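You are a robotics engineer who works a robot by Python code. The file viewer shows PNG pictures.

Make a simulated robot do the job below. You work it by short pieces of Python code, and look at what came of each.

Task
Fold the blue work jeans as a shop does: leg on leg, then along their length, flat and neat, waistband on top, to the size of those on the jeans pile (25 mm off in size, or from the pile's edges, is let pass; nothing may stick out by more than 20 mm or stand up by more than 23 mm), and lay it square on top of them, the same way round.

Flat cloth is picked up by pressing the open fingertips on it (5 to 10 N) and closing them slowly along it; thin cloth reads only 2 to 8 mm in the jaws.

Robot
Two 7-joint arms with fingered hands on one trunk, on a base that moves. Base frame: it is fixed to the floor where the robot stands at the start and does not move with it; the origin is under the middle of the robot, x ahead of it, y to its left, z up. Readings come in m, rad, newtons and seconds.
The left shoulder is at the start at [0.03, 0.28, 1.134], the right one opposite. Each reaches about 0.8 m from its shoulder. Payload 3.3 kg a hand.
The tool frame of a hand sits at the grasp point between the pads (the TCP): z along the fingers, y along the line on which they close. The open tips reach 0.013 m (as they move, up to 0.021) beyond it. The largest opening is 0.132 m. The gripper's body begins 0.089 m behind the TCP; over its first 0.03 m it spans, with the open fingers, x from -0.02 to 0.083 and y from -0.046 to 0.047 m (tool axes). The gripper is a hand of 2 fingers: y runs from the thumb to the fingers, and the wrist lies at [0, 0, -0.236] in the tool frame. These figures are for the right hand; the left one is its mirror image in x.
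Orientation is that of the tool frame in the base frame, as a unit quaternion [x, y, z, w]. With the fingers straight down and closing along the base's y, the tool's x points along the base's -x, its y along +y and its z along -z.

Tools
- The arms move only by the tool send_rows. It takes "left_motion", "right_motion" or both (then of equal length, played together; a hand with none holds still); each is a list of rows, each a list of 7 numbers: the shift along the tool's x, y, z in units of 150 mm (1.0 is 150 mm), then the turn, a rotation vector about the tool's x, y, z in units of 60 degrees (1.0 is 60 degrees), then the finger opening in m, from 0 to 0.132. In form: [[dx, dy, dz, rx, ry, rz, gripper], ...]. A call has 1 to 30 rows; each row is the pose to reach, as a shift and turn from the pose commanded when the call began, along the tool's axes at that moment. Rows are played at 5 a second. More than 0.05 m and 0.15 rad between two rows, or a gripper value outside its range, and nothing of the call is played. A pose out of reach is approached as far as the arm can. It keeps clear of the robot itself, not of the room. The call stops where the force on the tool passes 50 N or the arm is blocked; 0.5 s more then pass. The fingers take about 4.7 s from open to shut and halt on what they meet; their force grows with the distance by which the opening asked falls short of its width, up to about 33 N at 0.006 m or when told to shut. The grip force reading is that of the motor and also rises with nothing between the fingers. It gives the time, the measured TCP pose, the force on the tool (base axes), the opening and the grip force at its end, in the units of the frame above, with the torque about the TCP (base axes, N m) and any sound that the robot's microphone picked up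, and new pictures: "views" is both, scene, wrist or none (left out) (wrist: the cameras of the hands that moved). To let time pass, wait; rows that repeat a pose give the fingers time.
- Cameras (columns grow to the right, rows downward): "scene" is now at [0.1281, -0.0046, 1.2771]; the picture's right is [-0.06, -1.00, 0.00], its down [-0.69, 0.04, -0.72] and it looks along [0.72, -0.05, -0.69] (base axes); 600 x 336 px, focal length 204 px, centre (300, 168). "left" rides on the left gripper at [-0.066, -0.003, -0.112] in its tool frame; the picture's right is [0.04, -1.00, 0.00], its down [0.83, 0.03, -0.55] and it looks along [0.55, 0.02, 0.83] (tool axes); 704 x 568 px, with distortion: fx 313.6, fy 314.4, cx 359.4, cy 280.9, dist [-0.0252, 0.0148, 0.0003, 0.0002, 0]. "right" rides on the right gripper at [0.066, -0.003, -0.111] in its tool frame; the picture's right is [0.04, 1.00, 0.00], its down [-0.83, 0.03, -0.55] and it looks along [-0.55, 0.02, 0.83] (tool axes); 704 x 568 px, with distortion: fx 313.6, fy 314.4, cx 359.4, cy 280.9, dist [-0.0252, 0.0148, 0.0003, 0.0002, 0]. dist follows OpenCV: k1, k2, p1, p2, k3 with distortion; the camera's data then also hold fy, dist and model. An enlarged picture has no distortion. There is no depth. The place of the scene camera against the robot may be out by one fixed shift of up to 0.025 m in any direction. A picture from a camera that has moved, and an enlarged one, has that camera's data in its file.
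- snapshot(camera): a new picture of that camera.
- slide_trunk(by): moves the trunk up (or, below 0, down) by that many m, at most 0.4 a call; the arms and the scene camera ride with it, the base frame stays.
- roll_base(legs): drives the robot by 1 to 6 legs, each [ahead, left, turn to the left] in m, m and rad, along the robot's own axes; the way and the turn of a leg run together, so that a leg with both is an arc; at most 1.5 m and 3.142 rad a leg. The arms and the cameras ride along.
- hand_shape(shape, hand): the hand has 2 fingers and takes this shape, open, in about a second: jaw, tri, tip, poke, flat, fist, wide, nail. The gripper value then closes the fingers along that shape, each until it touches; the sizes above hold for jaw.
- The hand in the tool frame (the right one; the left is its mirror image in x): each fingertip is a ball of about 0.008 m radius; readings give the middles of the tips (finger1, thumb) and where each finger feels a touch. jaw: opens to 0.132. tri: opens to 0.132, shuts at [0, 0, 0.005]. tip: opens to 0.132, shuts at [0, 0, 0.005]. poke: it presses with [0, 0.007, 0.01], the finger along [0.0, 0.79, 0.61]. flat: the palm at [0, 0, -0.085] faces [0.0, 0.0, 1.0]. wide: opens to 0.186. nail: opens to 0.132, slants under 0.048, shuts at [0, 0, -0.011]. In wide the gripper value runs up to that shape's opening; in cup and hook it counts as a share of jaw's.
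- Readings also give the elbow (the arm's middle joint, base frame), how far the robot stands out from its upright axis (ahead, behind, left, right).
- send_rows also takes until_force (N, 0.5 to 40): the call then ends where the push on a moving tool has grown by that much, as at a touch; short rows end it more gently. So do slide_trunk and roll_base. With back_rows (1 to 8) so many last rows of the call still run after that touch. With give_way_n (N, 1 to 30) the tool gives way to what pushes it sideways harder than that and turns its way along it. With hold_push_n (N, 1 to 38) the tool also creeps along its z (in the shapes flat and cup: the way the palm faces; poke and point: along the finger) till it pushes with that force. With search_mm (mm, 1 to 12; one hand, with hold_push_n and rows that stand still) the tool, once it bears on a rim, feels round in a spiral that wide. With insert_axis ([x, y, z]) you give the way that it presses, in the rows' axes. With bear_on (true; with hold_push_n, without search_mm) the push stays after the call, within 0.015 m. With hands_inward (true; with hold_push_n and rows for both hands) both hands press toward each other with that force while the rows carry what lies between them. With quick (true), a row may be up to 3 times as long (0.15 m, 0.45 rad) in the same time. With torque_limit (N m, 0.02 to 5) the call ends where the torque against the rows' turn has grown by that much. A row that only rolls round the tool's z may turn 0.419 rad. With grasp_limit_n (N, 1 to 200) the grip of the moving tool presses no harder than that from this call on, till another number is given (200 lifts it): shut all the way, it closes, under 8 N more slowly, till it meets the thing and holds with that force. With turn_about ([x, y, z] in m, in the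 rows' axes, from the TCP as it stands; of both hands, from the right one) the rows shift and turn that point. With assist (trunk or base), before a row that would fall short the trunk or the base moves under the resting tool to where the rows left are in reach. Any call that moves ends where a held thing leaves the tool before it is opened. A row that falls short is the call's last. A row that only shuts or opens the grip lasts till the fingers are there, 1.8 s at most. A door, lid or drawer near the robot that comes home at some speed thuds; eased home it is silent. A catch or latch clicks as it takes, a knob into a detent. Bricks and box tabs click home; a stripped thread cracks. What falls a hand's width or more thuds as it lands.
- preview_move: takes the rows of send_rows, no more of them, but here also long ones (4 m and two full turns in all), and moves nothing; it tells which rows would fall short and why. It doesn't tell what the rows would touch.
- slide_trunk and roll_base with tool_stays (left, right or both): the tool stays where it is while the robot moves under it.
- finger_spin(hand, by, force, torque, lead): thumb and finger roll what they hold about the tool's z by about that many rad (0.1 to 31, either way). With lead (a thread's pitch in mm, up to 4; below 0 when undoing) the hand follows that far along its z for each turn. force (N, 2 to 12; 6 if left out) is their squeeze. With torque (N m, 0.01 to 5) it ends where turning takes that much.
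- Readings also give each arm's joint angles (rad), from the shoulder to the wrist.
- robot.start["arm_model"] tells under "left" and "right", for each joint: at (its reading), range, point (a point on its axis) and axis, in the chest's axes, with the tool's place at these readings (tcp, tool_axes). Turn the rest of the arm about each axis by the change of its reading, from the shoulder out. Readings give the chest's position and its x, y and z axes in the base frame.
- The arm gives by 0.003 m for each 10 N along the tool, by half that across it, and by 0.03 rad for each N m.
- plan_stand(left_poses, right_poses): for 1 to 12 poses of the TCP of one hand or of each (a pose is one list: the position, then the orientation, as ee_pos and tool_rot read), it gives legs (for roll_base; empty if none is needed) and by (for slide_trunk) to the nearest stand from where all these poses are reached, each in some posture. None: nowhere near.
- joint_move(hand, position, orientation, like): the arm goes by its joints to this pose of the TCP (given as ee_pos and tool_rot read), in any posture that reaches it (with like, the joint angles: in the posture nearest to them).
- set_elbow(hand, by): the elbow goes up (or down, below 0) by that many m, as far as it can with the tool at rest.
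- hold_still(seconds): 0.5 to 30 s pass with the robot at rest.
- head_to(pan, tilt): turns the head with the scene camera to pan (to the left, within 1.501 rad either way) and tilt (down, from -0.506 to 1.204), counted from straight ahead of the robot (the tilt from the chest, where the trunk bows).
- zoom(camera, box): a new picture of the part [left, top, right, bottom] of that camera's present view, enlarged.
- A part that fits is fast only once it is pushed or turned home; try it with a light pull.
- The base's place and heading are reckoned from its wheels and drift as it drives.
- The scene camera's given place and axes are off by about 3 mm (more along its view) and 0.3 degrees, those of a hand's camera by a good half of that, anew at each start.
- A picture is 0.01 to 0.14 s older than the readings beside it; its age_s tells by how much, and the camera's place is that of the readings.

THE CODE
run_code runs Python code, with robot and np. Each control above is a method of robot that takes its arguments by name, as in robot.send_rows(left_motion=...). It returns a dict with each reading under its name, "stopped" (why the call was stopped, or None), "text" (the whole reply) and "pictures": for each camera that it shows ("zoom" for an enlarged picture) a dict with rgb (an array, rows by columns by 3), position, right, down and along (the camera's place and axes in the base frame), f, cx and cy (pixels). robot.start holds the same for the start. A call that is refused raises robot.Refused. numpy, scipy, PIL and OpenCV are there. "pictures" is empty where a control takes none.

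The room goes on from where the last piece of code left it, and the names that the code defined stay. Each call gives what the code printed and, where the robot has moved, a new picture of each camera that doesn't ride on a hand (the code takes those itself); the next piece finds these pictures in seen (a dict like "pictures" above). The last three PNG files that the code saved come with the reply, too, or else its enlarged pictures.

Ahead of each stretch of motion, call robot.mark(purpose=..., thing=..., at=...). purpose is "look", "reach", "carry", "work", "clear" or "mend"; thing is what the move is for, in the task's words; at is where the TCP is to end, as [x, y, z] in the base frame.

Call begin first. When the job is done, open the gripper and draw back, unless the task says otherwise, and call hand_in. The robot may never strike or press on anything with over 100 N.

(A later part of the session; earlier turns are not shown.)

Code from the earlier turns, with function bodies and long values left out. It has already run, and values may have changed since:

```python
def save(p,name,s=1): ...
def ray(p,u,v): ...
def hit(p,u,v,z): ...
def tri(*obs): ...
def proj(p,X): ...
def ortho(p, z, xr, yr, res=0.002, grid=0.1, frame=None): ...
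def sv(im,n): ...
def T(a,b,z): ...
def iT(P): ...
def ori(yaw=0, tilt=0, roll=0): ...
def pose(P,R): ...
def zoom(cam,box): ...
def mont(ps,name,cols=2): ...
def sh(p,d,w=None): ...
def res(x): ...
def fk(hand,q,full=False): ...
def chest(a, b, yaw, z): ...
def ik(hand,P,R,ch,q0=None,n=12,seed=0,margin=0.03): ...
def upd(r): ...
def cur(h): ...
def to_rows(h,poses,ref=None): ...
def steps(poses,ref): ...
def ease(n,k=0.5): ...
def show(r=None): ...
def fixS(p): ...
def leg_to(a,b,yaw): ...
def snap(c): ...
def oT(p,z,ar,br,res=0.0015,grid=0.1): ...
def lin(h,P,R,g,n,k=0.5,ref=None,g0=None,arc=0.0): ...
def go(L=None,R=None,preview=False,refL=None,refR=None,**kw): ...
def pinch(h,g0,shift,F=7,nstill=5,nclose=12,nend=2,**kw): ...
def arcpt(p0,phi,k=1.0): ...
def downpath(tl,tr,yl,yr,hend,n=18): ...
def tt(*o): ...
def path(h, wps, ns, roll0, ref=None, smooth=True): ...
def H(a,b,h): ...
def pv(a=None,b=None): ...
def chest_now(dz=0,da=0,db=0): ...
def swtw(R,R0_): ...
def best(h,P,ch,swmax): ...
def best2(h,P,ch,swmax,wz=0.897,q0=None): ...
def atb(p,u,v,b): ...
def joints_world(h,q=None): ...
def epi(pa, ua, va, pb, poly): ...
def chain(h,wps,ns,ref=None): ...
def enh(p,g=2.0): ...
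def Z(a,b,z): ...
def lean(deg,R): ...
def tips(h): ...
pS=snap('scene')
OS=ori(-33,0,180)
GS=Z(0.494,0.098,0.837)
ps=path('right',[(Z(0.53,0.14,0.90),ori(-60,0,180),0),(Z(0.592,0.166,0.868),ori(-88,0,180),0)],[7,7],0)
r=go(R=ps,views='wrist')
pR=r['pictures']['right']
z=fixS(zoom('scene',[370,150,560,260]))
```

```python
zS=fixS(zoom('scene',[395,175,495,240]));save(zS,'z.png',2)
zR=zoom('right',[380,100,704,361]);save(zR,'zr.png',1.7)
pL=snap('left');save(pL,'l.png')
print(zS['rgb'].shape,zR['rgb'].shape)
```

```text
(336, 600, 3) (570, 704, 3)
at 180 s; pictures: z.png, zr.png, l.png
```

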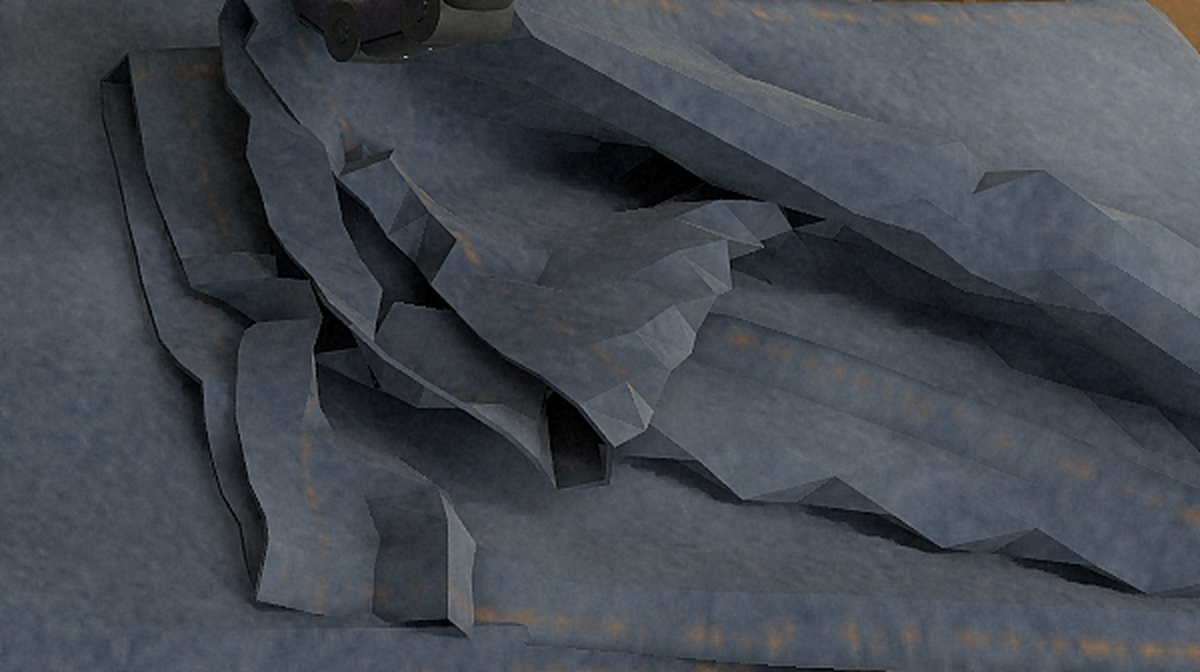

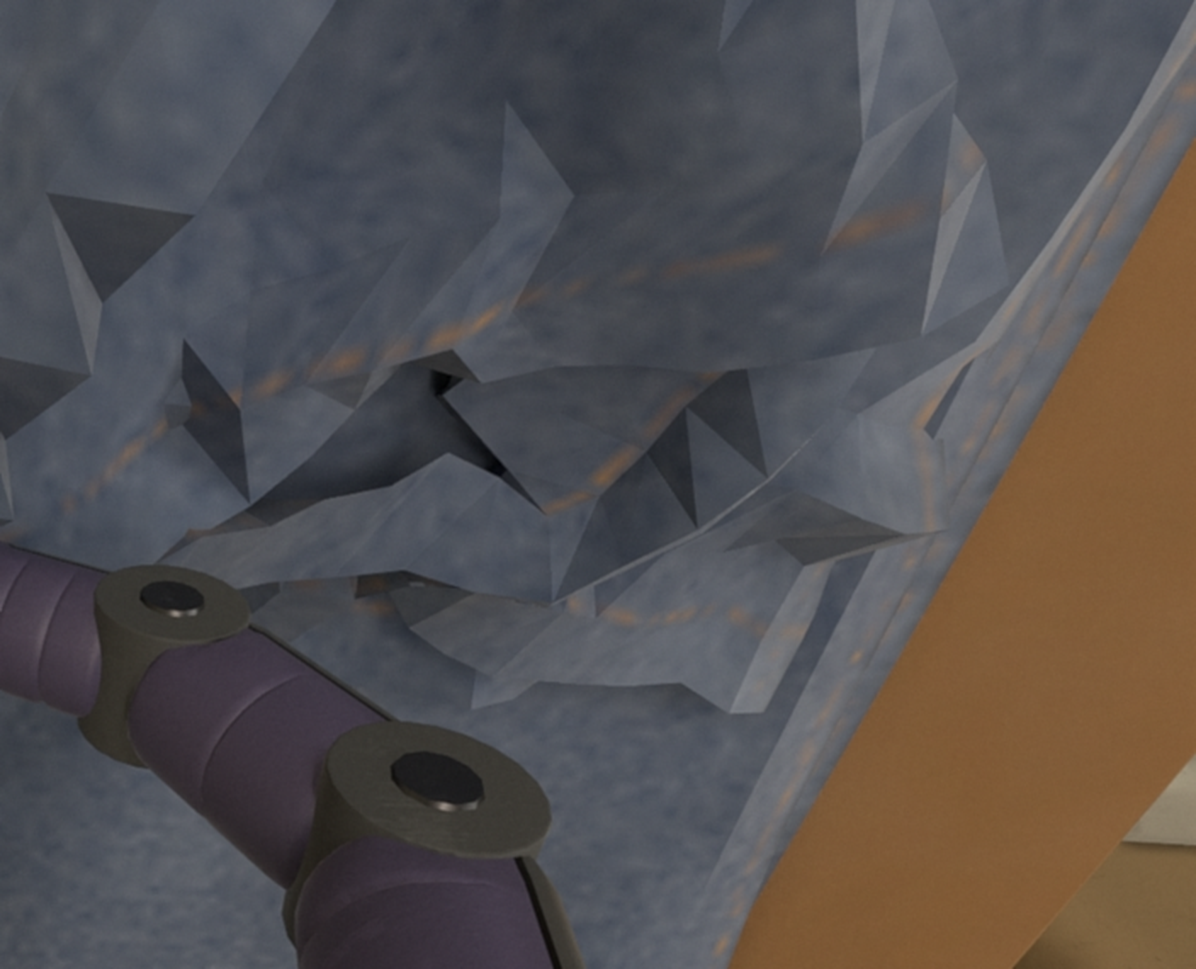

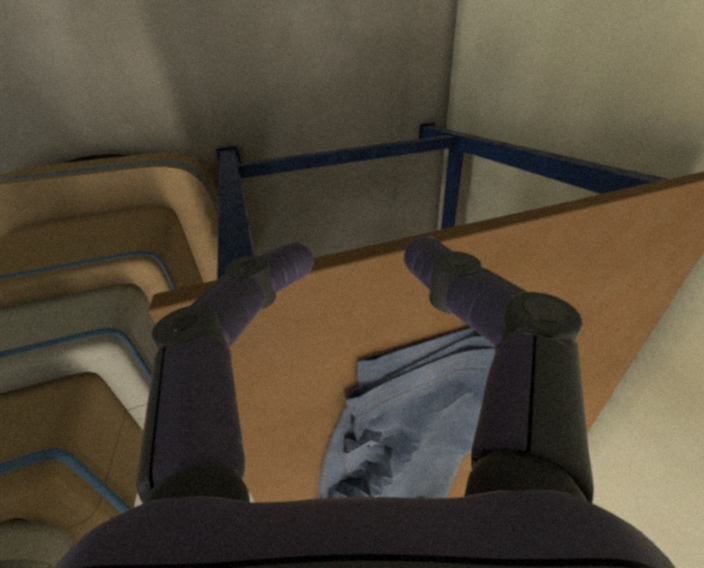

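```python
def S_(u,v):return (zS,u/2,v/2)
def R_(u,v):return (zR,u/1.7,v/1.7)
print('corner top');tt(S_(613,447),R_(1007,290))
print('corner top2');tt(S_(583,404),R_(922,333))
print('628,382');tt(S_(628,382),R_(940,210))
print('647,428');tt(S_(647,428),R_(987,163))
print('low corner');tt(S_(556,487),R_(875,350))
print('378,335');tt(S_(375,338),R_(553,603))
print('382,290');tt(S_(382,290),R_(450,455))
print('393,303');tt(S_(393,303),R_(548,515))
print('340,178');tt(S_(338,178),R_(250,500))
print('432,285');tt(S_(432,285),R_(425,365))
print('inner near corner');tt(S_(257,600),R_(763,712))
print('inner pleat');tt(S_(470,635),R_(945,532))
print('inner pleat2');tt(S_(447,620),R_(905,537))
for u,v in [(1080,465),(740,340),(1150,595),(745,500),(620,458),(790,210),(1040,170),(985,380)]:
    print(u,v,iT(hit(*S_(u,v),0.828)).round(3),iT(hit(*S_(u,v),0.85)).round(3))
pR=snap('right');zR2=zoom('right',[340,0,704,293]);save(zR2,'zr.png',1.7)
```

```text
corner top
[0.4709 0.1297 0.8433] [0.0011 0.0011]
corner top2
[0.4804 0.1345 0.8462] [0.0011 0.0011]
628,382
[0.4867 0.1214 0.8468] [0.0013 0.0013]
647,428
[0.4784 0.1171 0.8401] [0.001 0.001]
low corner
[0.4682 0.1397 0.829 ] [0.0013 0.0013]
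378,335
[0.5022 0.1753 0.8384] [0.0013 0.0013]
382,290
[0.521  0.1603 0.8289] [0.0014 0.0014]
393,303
[0.5106 0.1645 0.8384] [0.0022 0.0022]
340,178
[0.55   0.1656 0.8369] [0.0016 0.0016]
432,285
[0.5259 0.1471 0.8268] [0.0008 0.0008]
inner near corner
[0.4414 0.2098 0.813 ] [0.0012 0.0012]
inner pleat
[0.4338 0.1685 0.8196] [0.0017 0.0017]
inner pleat2
[0.4379 0.1709 0.8177] [0.0013 0.0013]
1080 465 [0.481 0.007 0.828] [0.469 0.029 0.85 ]
740 340 [0.512 0.075 0.828] [0.498 0.093 0.85 ]
1150 595 [0.448 0.01  0.828] [0.437 0.031 0.85 ]
745 500 [0.467 0.093 0.828] [0.455 0.111 0.85 ]
620 458 [0.477 0.119 0.828] [0.465 0.135 0.85 ]
790 210 [0.554 0.043 0.828] [0.538 0.063 0.85 ]
1040 170 [ 0.571 -0.031  0.828] [ 0.554 -0.007  0.85 ]
985 380 [0.504 0.018 0.828] [0.49  0.039 0.85 ]
at 180 s; pictures: zr.png
```

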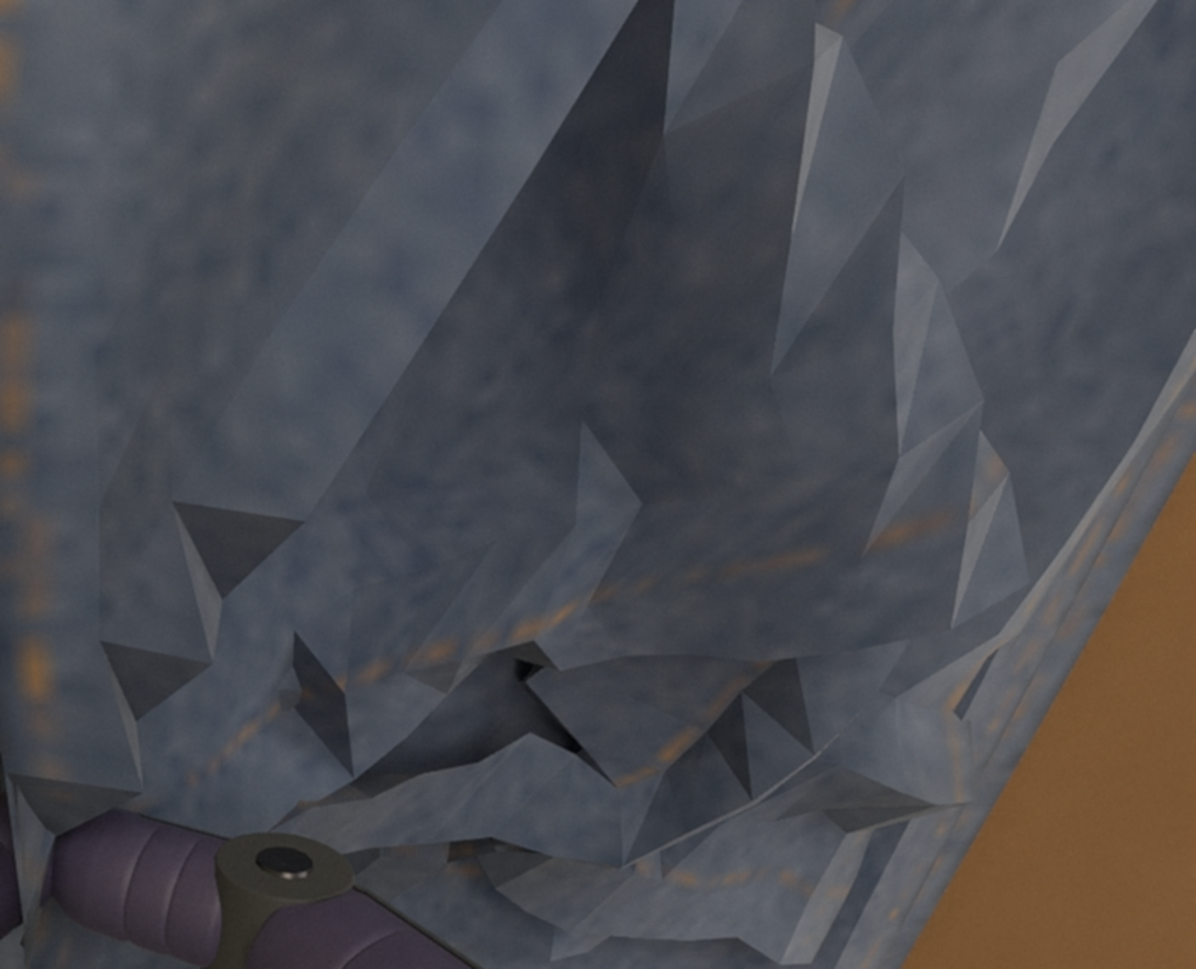

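```python
robot.mark(purpose='mend',thing="the outer leg's rolled hem",at=list(map(float,Z(0.47,0.13,0.875))))
O1=ori(-88,0,180)
A1=Z(0.596,0.176,0.836)
ps=lin('right',A1,O1,0,4)
ps+=[(Z(0.596+0.024*s,0.176,0.836+0.002*s),O1,0.026*min(1,s*1.3)) for s in (0.15,0.4,0.7,1.0)]
ref=(ps[-1][0],O1)
OH=ori(25,25,270);HV=Z(0.470,0.128,0.878)
ps+=path('right',[(Z(0.61,0.172,0.878),O1,0.03),(Z(0.53,0.145,0.895),ori(15,12,270),0.04),(HV,OH,0.042)],[3,5,5],0,ref)
print(len(ps),pv(None,ps),steps(ps,cur('right')))
r=go(R=ps,views='wrist')
pR=r['pictures']['right'];save(pR,'r.png',1.5);print(tips('right'))
zS=fixS(zoom('scene',[380,160,520,245]));save(zS,'z.png',2)
```

```text
21 every row is in reach
 (np.float64(0.026109072460352566), 0.07918479571201087)
left T [0.4587 0.7981 0.9204] F [ 0.4 -0.3 -0.2] gap 0.0368 gf 0.1 q [2.145, 1.007, -2.046, 2.321, -1.264, -0.141, -0.309] elb [0.266 0.977 1.245]
right T [0.4701 0.128  0.8776] F [0.3 0.8 0.6] gap 0.0398 gf 0.1 q [1.909, 1.234, -1.986, 2.225, -1.021, -0.22, -1.073] elb [ 0.227 -0.082  1.191]
t 185.6 base T [0.0804 0.4665] yaw 0.16 chest [0.002, 0.4728, 1.1652] stopped None
[[0.4491 0.1171 0.8596]
 [0.4961 0.1407 0.8859]]
at 186 s; pictures: scene, r.png, z.png
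```

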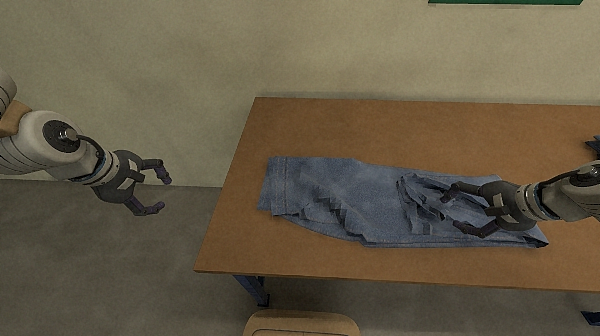

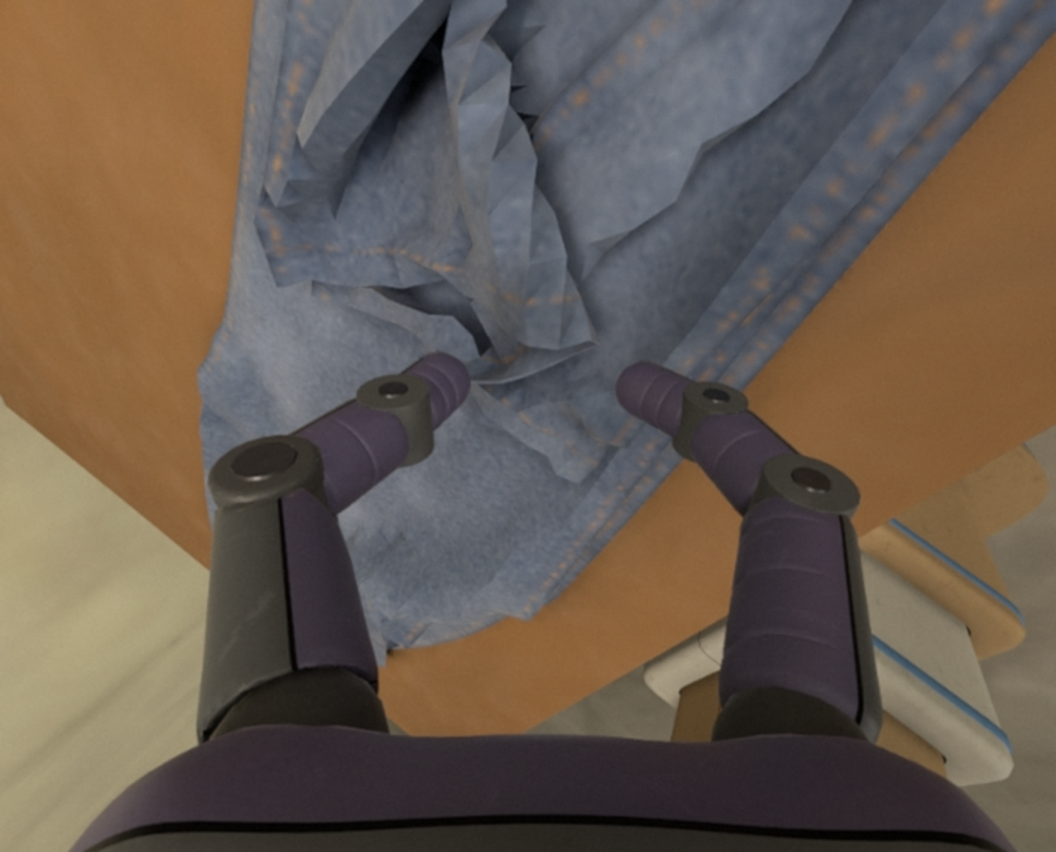

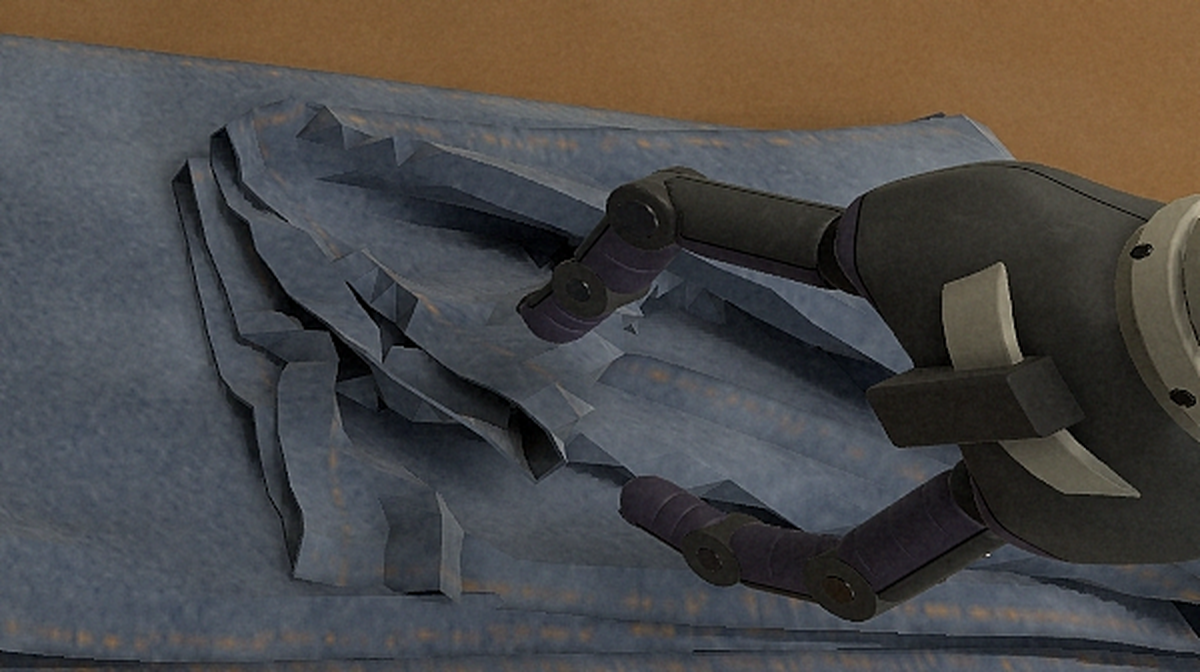

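```python
tt((zS,565/2,462/2),(pR,596/1.5,343/1.5));tt((zS,595/2,408/2),(pR,577/1.5,285/1.5))
OG=ori(25,40,270)
S0=Z(0.4685,0.124,0.850);S1=Z(0.487,0.132,0.842)
ps=lin('right',S0,OG,0.04,5)
ps+=[(S0+(S1-S0)*s,OG,g) for s,g in [(0.25,0.038),(0.5,0.034),(0.75,0.028),(0.95,0.02),(1,0.01),(1,0),(1,0),(1,0)]]
print(pv(None,ps),steps(ps,cur('right')))
r=go(R=ps,views='wrist')
pR=r['pictures']['right'];save(pR,'r.png',1.5);print(tips('right'))
zS=fixS(zoom('scene',[380,160,520,245]));save(zS,'z.png',2)
```

```text
[0.4702 0.1279 0.8383] [0.0022 0.0022]
[0.4862 0.1137 0.8424] [0.0036 0.0036]
every row is in reach
 (np.float64(0.0071099853389967865), 0.06570689651211607)
left T [0.4587 0.798  0.9205] F [ 0.2 -0.2  0. ] gap 0.0368 gf 0.0 q [2.143, 1.007, -2.046, 2.321, -1.264, -0.141, -0.309] elb [0.266 0.977 1.245]
right T [0.4865 0.1318 0.842 ] F [0.  1.  1.2] gap 0.0126 gf 33.3 q [1.646, 1.386, -2.066, 2.217, -0.475, -0.419, -1.482] elb [ 0.187 -0.098  1.155]
t 189.0 base T [0.0804 0.4665] yaw 0.16 chest [0.0018, 0.4726, 1.1652] stopped None
[[0.4824 0.1301 0.8366]
 [0.4936 0.1351 0.8465]]
at 189 s; pictures: scene, r.png, z.png
```

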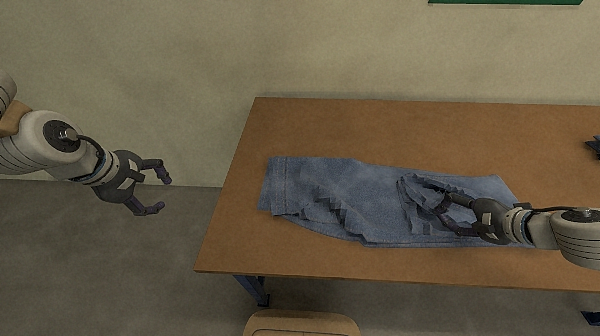

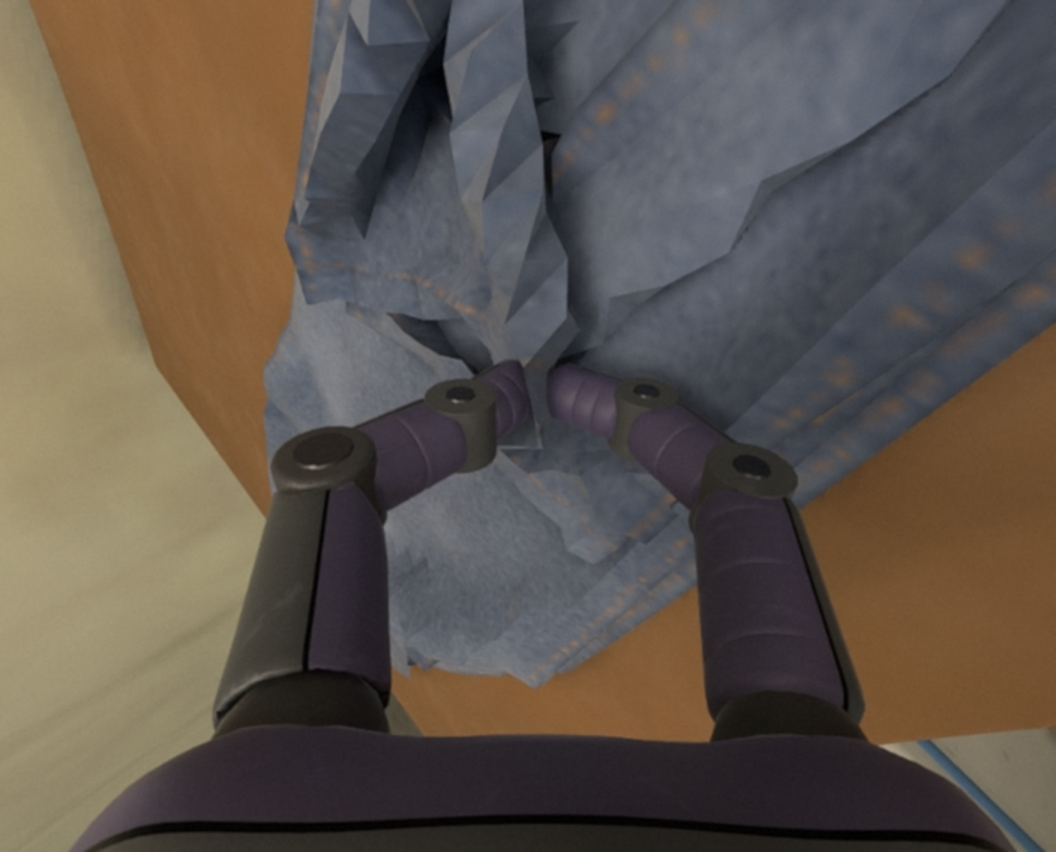

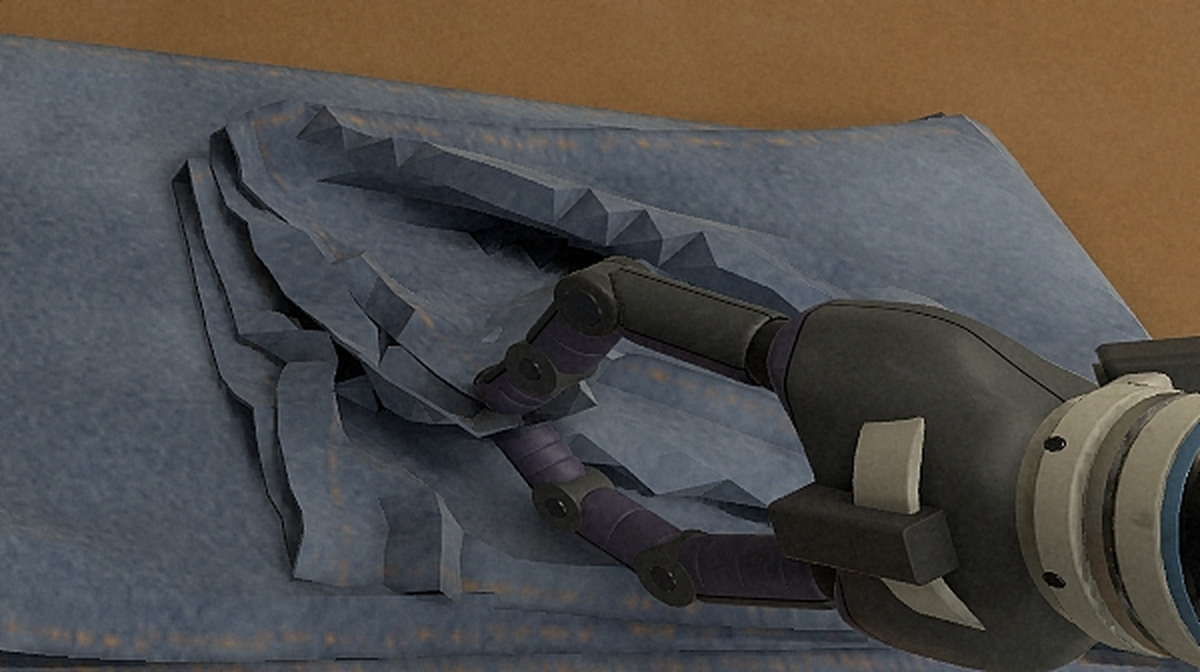

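```python
robot.mark(purpose='mend',thing="the outer leg's rolled hem",at=list(map(float,Z(0.455,0.195,0.86))))
ps=path('right',[(Z(0.472,0.158,0.885),ori(12,42,270),0),(Z(0.456,0.192,0.868),ori(-3,45,270),0)],[6,6],0)
print(pv(None,ps),steps(ps,cur('right')))
r=go(R=ps,views='wrist')
pR=r['pictures']['right'];save(pR,'r.png',1.5);print(tips('right'))
zS=fixS(zoom('scene',[380,160,560,260]));save(zS,'z.png',2)
```

```text
right hand would fall short: row 8, 9, 10, 11, 12 (row 8: joint 4 at its end (1 is at the shoulder); short by 0.007 m and 0.052 rad; the last pose is in reach with the trunk moved by 0.05 m; with assist the robot looks for a place from which the rows are in reach)
 (np.float64(0.010584102884141548), 0.05679270014435448)
left T [0.4585 0.7981 0.9204] F [-0.4 -0.4 -0.2] gap 0.0368 gf 0.0 q [2.15, 1.007, -2.044, 2.323, -1.267, -0.136, -0.307] elb [0.266 0.977 1.244]
right T [0.4679 0.1645 0.8839] F [-1.2 -0.4  0.4] gap 0.0115 gf 33.0 q [1.873, 1.143, -2.183, 2.524, -0.815, -0.892, -0.661] elb [ 0.25  -0.072  1.186]
t 191.0 base T [0.0804 0.4665] yaw 0.16 chest [0.002, 0.4729, 1.1634] stopped None
[[0.4648 0.1648 0.8776]
 [0.4749 0.1656 0.8881]]
at 192 s; pictures: scene, r.png, z.png
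```

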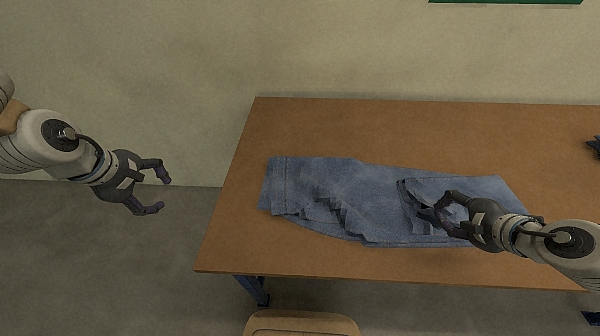

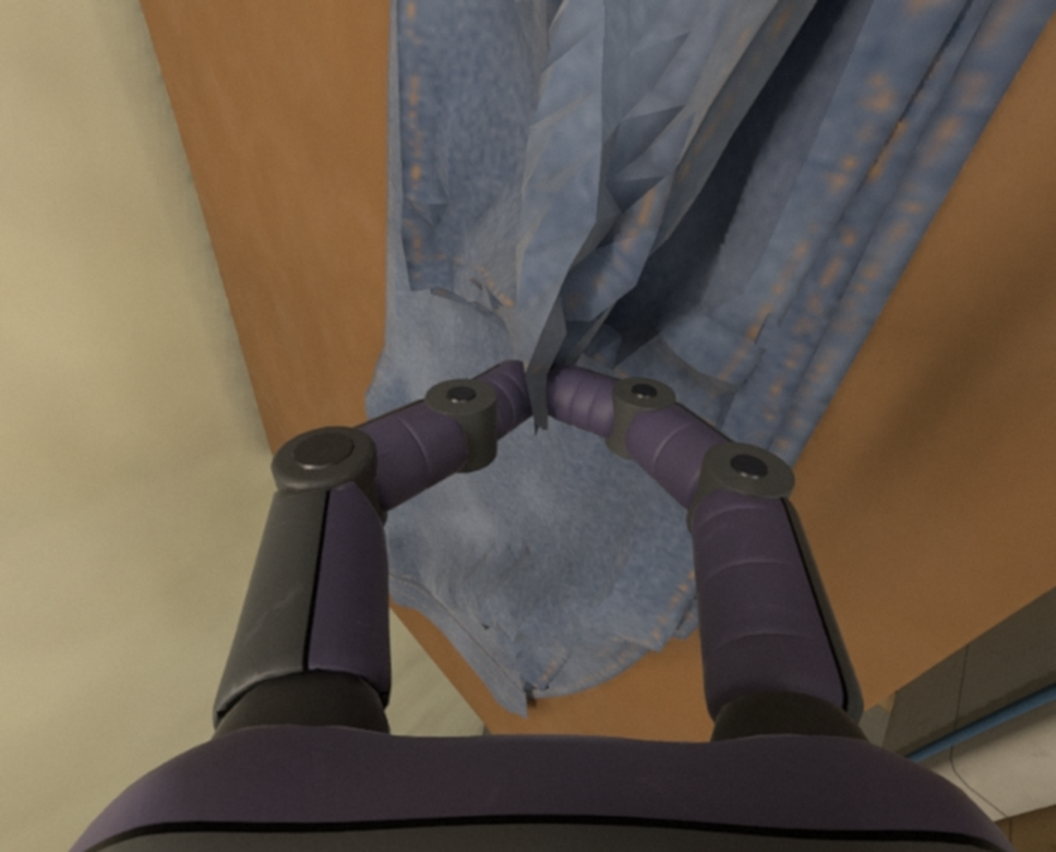

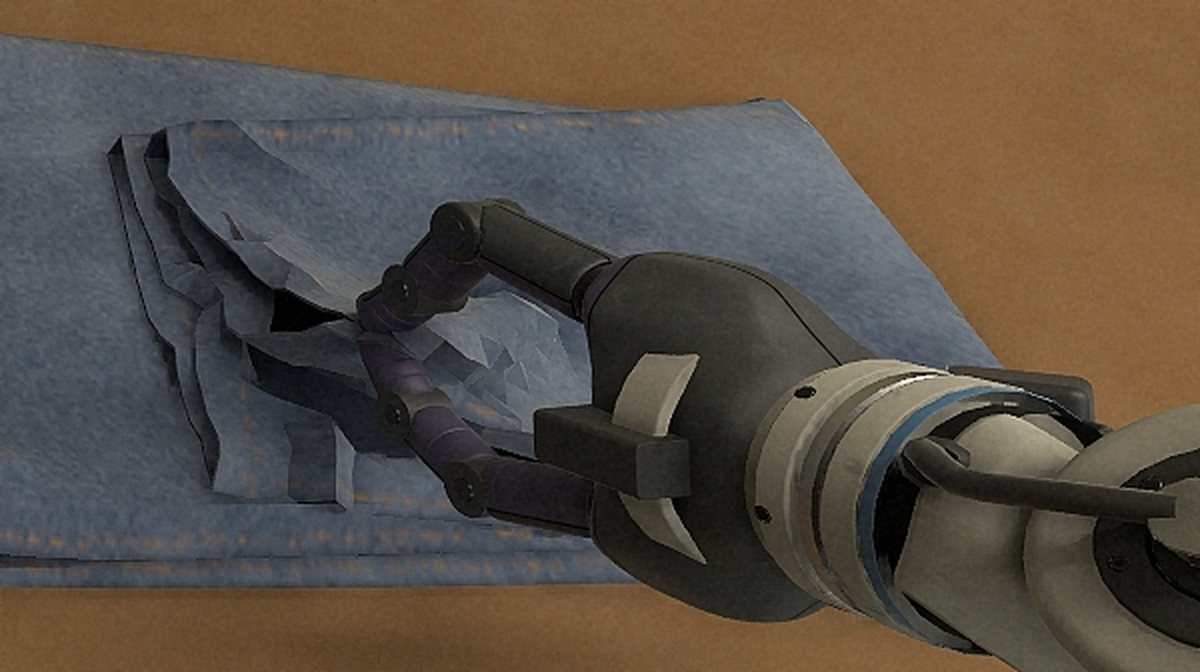

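```python
def ok(a=None,b=None):
    t=pv(a,b)
    if 'every row' not in t: print(t)
    return 'every row' in t
for tl in (42,38,34,30):
    ps=path('right',[(Z(0.458,0.185,0.868),ori(0,(tl+42)/2,270),0),(Z(0.447,0.194,0.842),ori(-3,tl,270),0)],[4,4],0)
    if ok(None,ps): break
print(tl)
r=go(R=ps,views='wrist')
pR=r['pictures']['right'];save(pR,'r.png',1.5);print(tips('right'))
zS=fixS(zoom('scene',[380,160,560,260]));save(zS,'z.png',2)
```

```text
right hand would fall short: row 2, 3, 4, 5, 6 (row 2: joint 3, 4 at its end (1 is at the shoulder); short by 0.006 m and 0.035 rad; another posture of the arm reaches the last pose; with assist the robot looks for a place from which the rows are in reach)

right hand would fall short: row 3 (row 3: joint 3, 4 at its end (1 is at the shoulder); short by 0.009 m and 0.052 rad; another posture of the arm reaches the last pose; with assist the robot looks for a place from which the rows are in reach)

34
left T [0.4587 0.799  0.9201] F [-0.1 -0.2  0. ] gap 0.0368 gf 0.1 q [2.143, 1.007, -2.047, 2.323, -1.262, -0.145, -0.309] elb [0.266 0.977 1.246]
right T [0.4477 0.1944 0.8423] F [ 1.1 -0.2  0.4] gap 0.0069 gf 33.2 q [1.965, 0.41, -2.461, 2.47, -1.063, -0.869, 0.405] elb [0.373 0.084 1.242]
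t 198.0 base T [0.0804 0.4665] yaw 0.16 chest [0.0022, 0.4739, 1.166] stopped None
[[0.4442 0.1948 0.8364]
 [0.4529 0.1941 0.8448]]
at 199 s; pictures: scene, r.png, z.png
```

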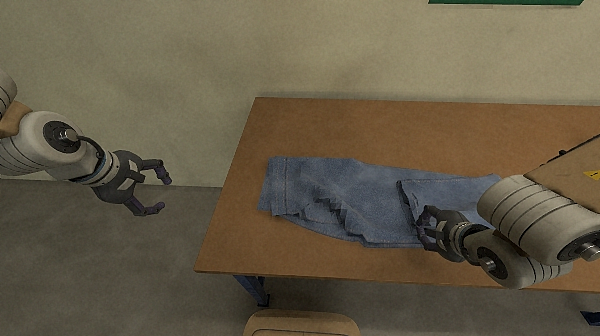

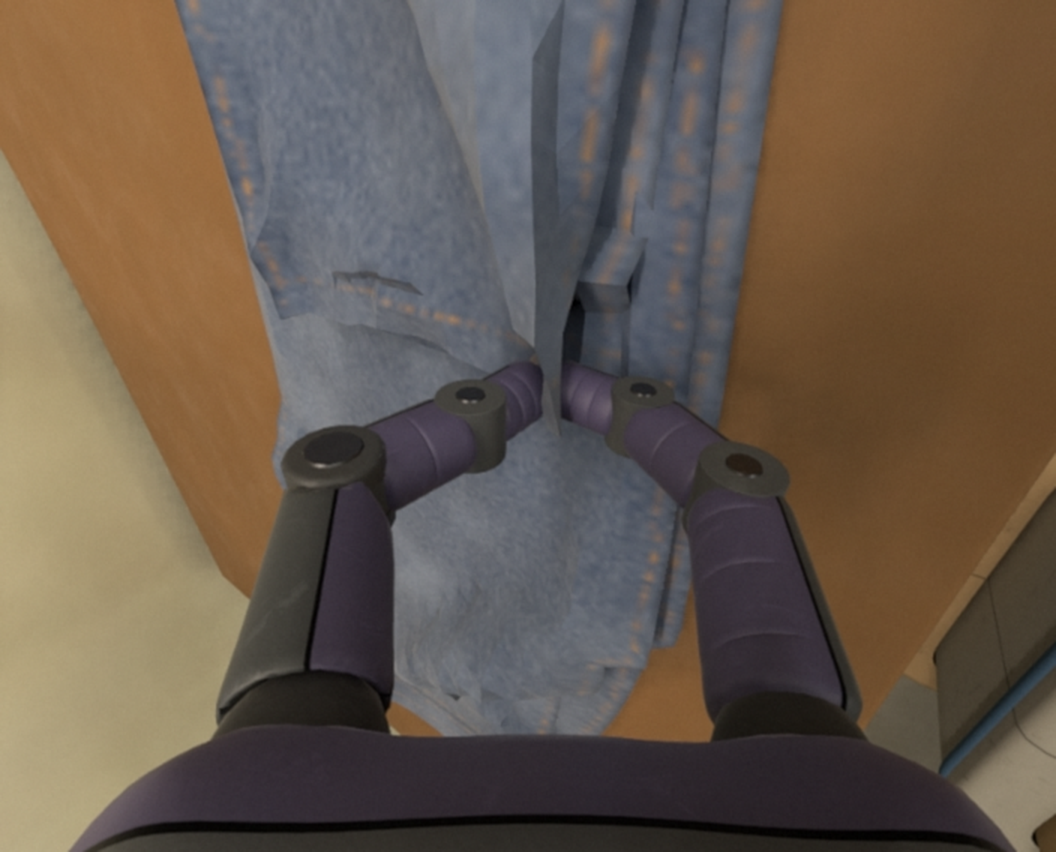

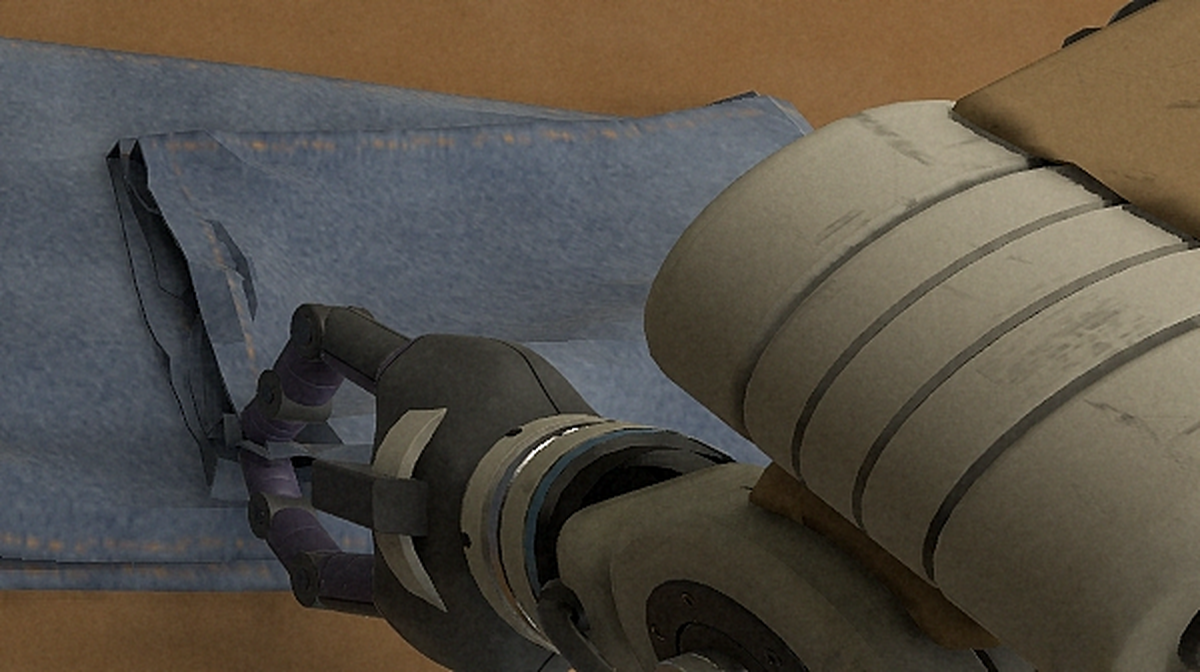

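```python
robot.mark(purpose='clear',thing="the jeans' hem",at=list(map(float,Z(0.47,0.15,0.97))))
O=ori(-3,34,270)
ps=[(Z(0.447,0.194,0.840),O,0.016),(Z(0.444,0.194,0.840),O,0.022),(Z(0.436,0.194,0.840),ori(-3,31,270),0.024),(Z(0.426,0.194,0.842),ori(-3,27,270),0.024),(Z(0.418,0.193,0.850),ori(-3,23,270),0.026)]
ref=ps[-1][:2]
ps+=path('right',[(Z(0.425,0.185,0.89),ori(0,15,265),0.03),(Z(0.48,0.16,0.96),ori(10,15,240),0.04)],[4,5],0,ref)
if ok(None,ps):
    r=go(R=ps,views='wrist')
    pR=r['pictures']['right'];save(pR,'r.png',1.5);print(tips('right'))
    zS=fixS(zoom('scene',[380,160,560,260]));save(zS,'z.png',2)
    zW=fixS(zoom('scene',[245,145,425,255]));save(zW,'w.png',2)
```

```text
left T [0.4586 0.7984 0.9203] F [0.  0.  0.1] gap 0.0368 gf 0.0 q [2.143, 1.007, -2.046, 2.323, -1.264, -0.143, -0.309] elb [0.266 0.977 1.246]
right T [0.4802 0.1599 0.9602] F [-0.2  0.4  0.2] gap 0.038 gf 0.1 q [2.307, 0.836, -2.138, 2.128, -1.178, 0.15, -1.023] elb [ 0.281 -0.015  1.292]
t 202.5 base T [0.0804 0.4665] yaw 0.16 chest [0.0022, 0.4733, 1.1658] stopped None
[[0.4612 0.1425 0.9482]
 [0.5026 0.1779 0.9616]]
at 203 s; pictures: scene, r.png, z.png, w.png
```

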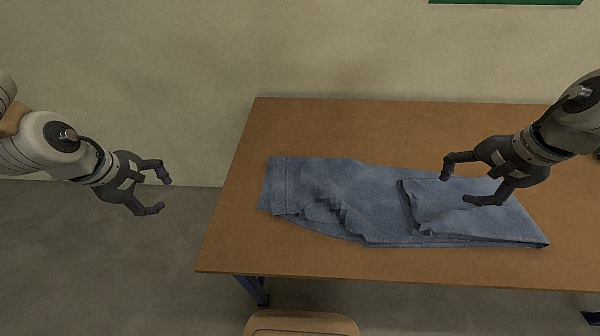

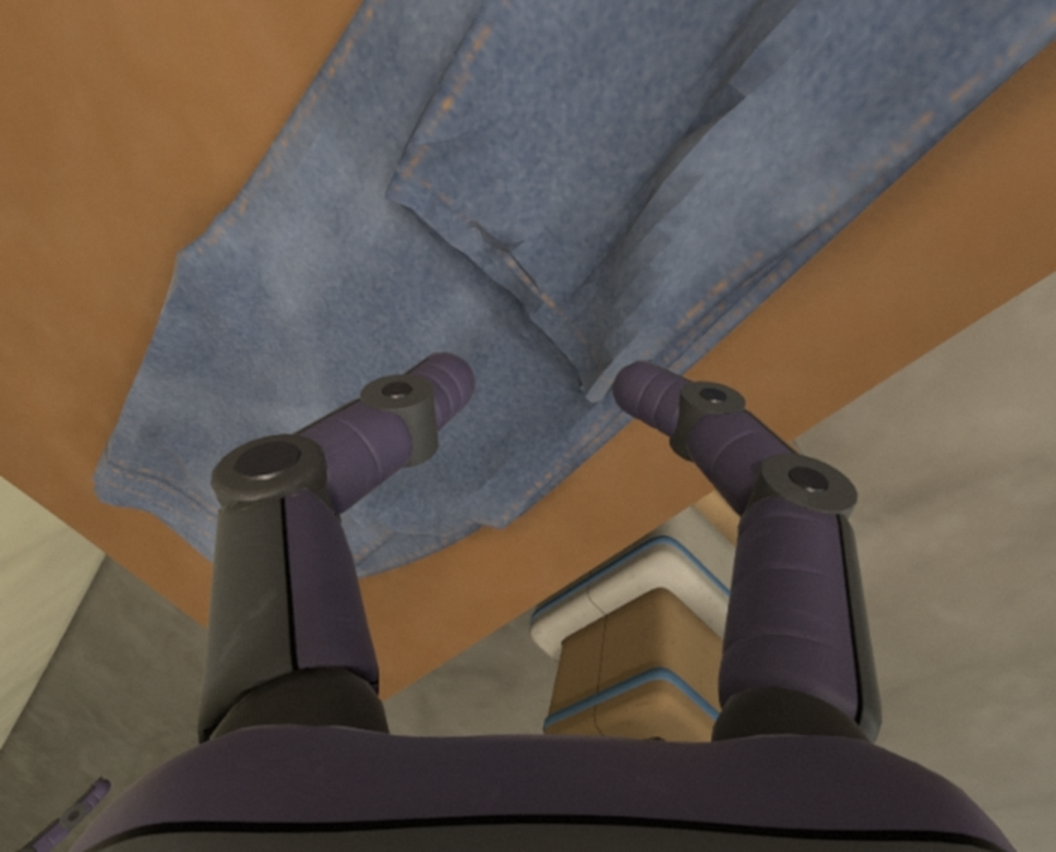

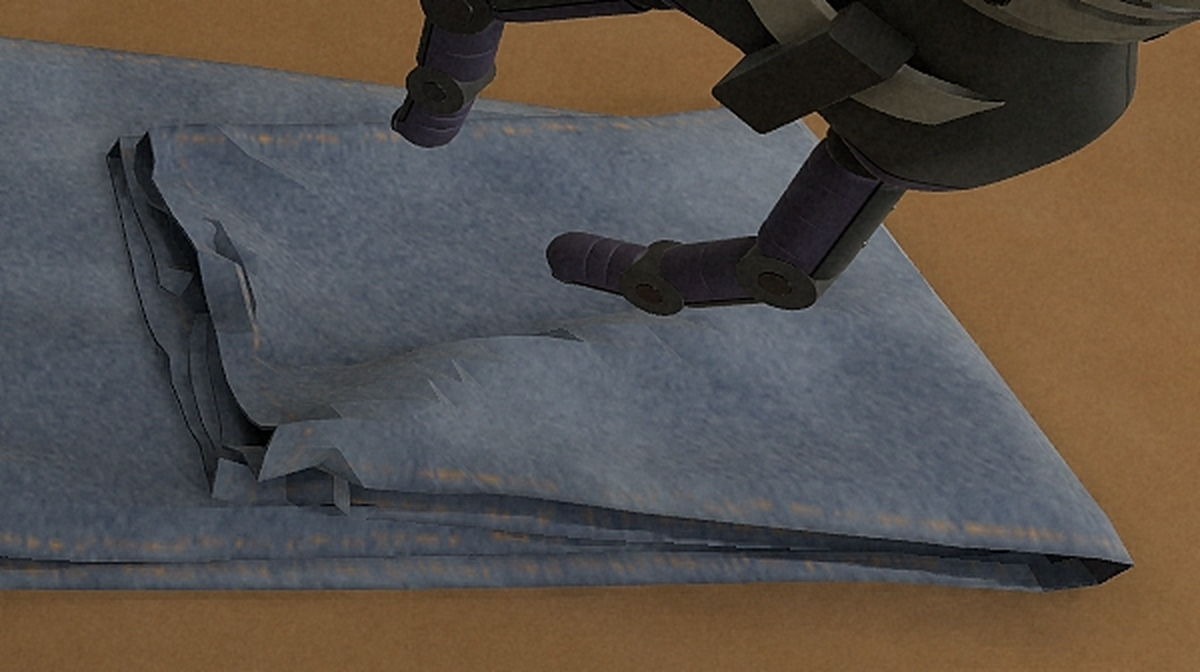

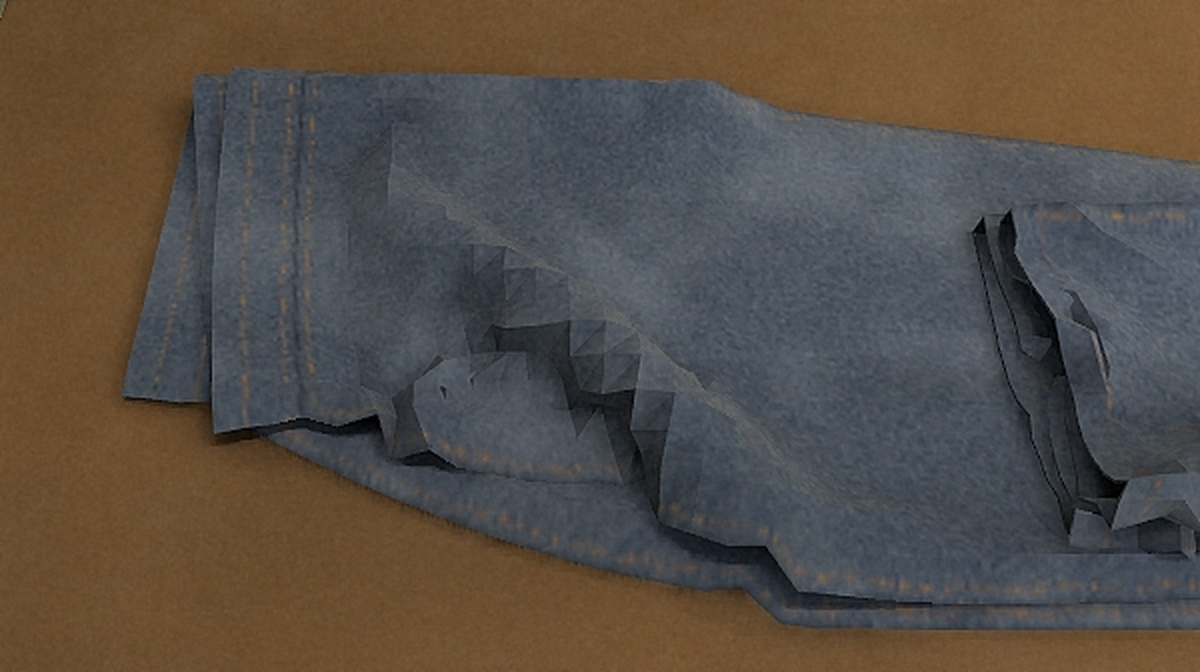

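```python
zL=zoom('left',[310,300,520,470]);save(zL,'l.png',1.7)
zW=fixS(zoom('scene',[250,150,350,230]));save(zW,'w.png',2)
```

```text
at 203 s; pictures: l.png, w.png
```

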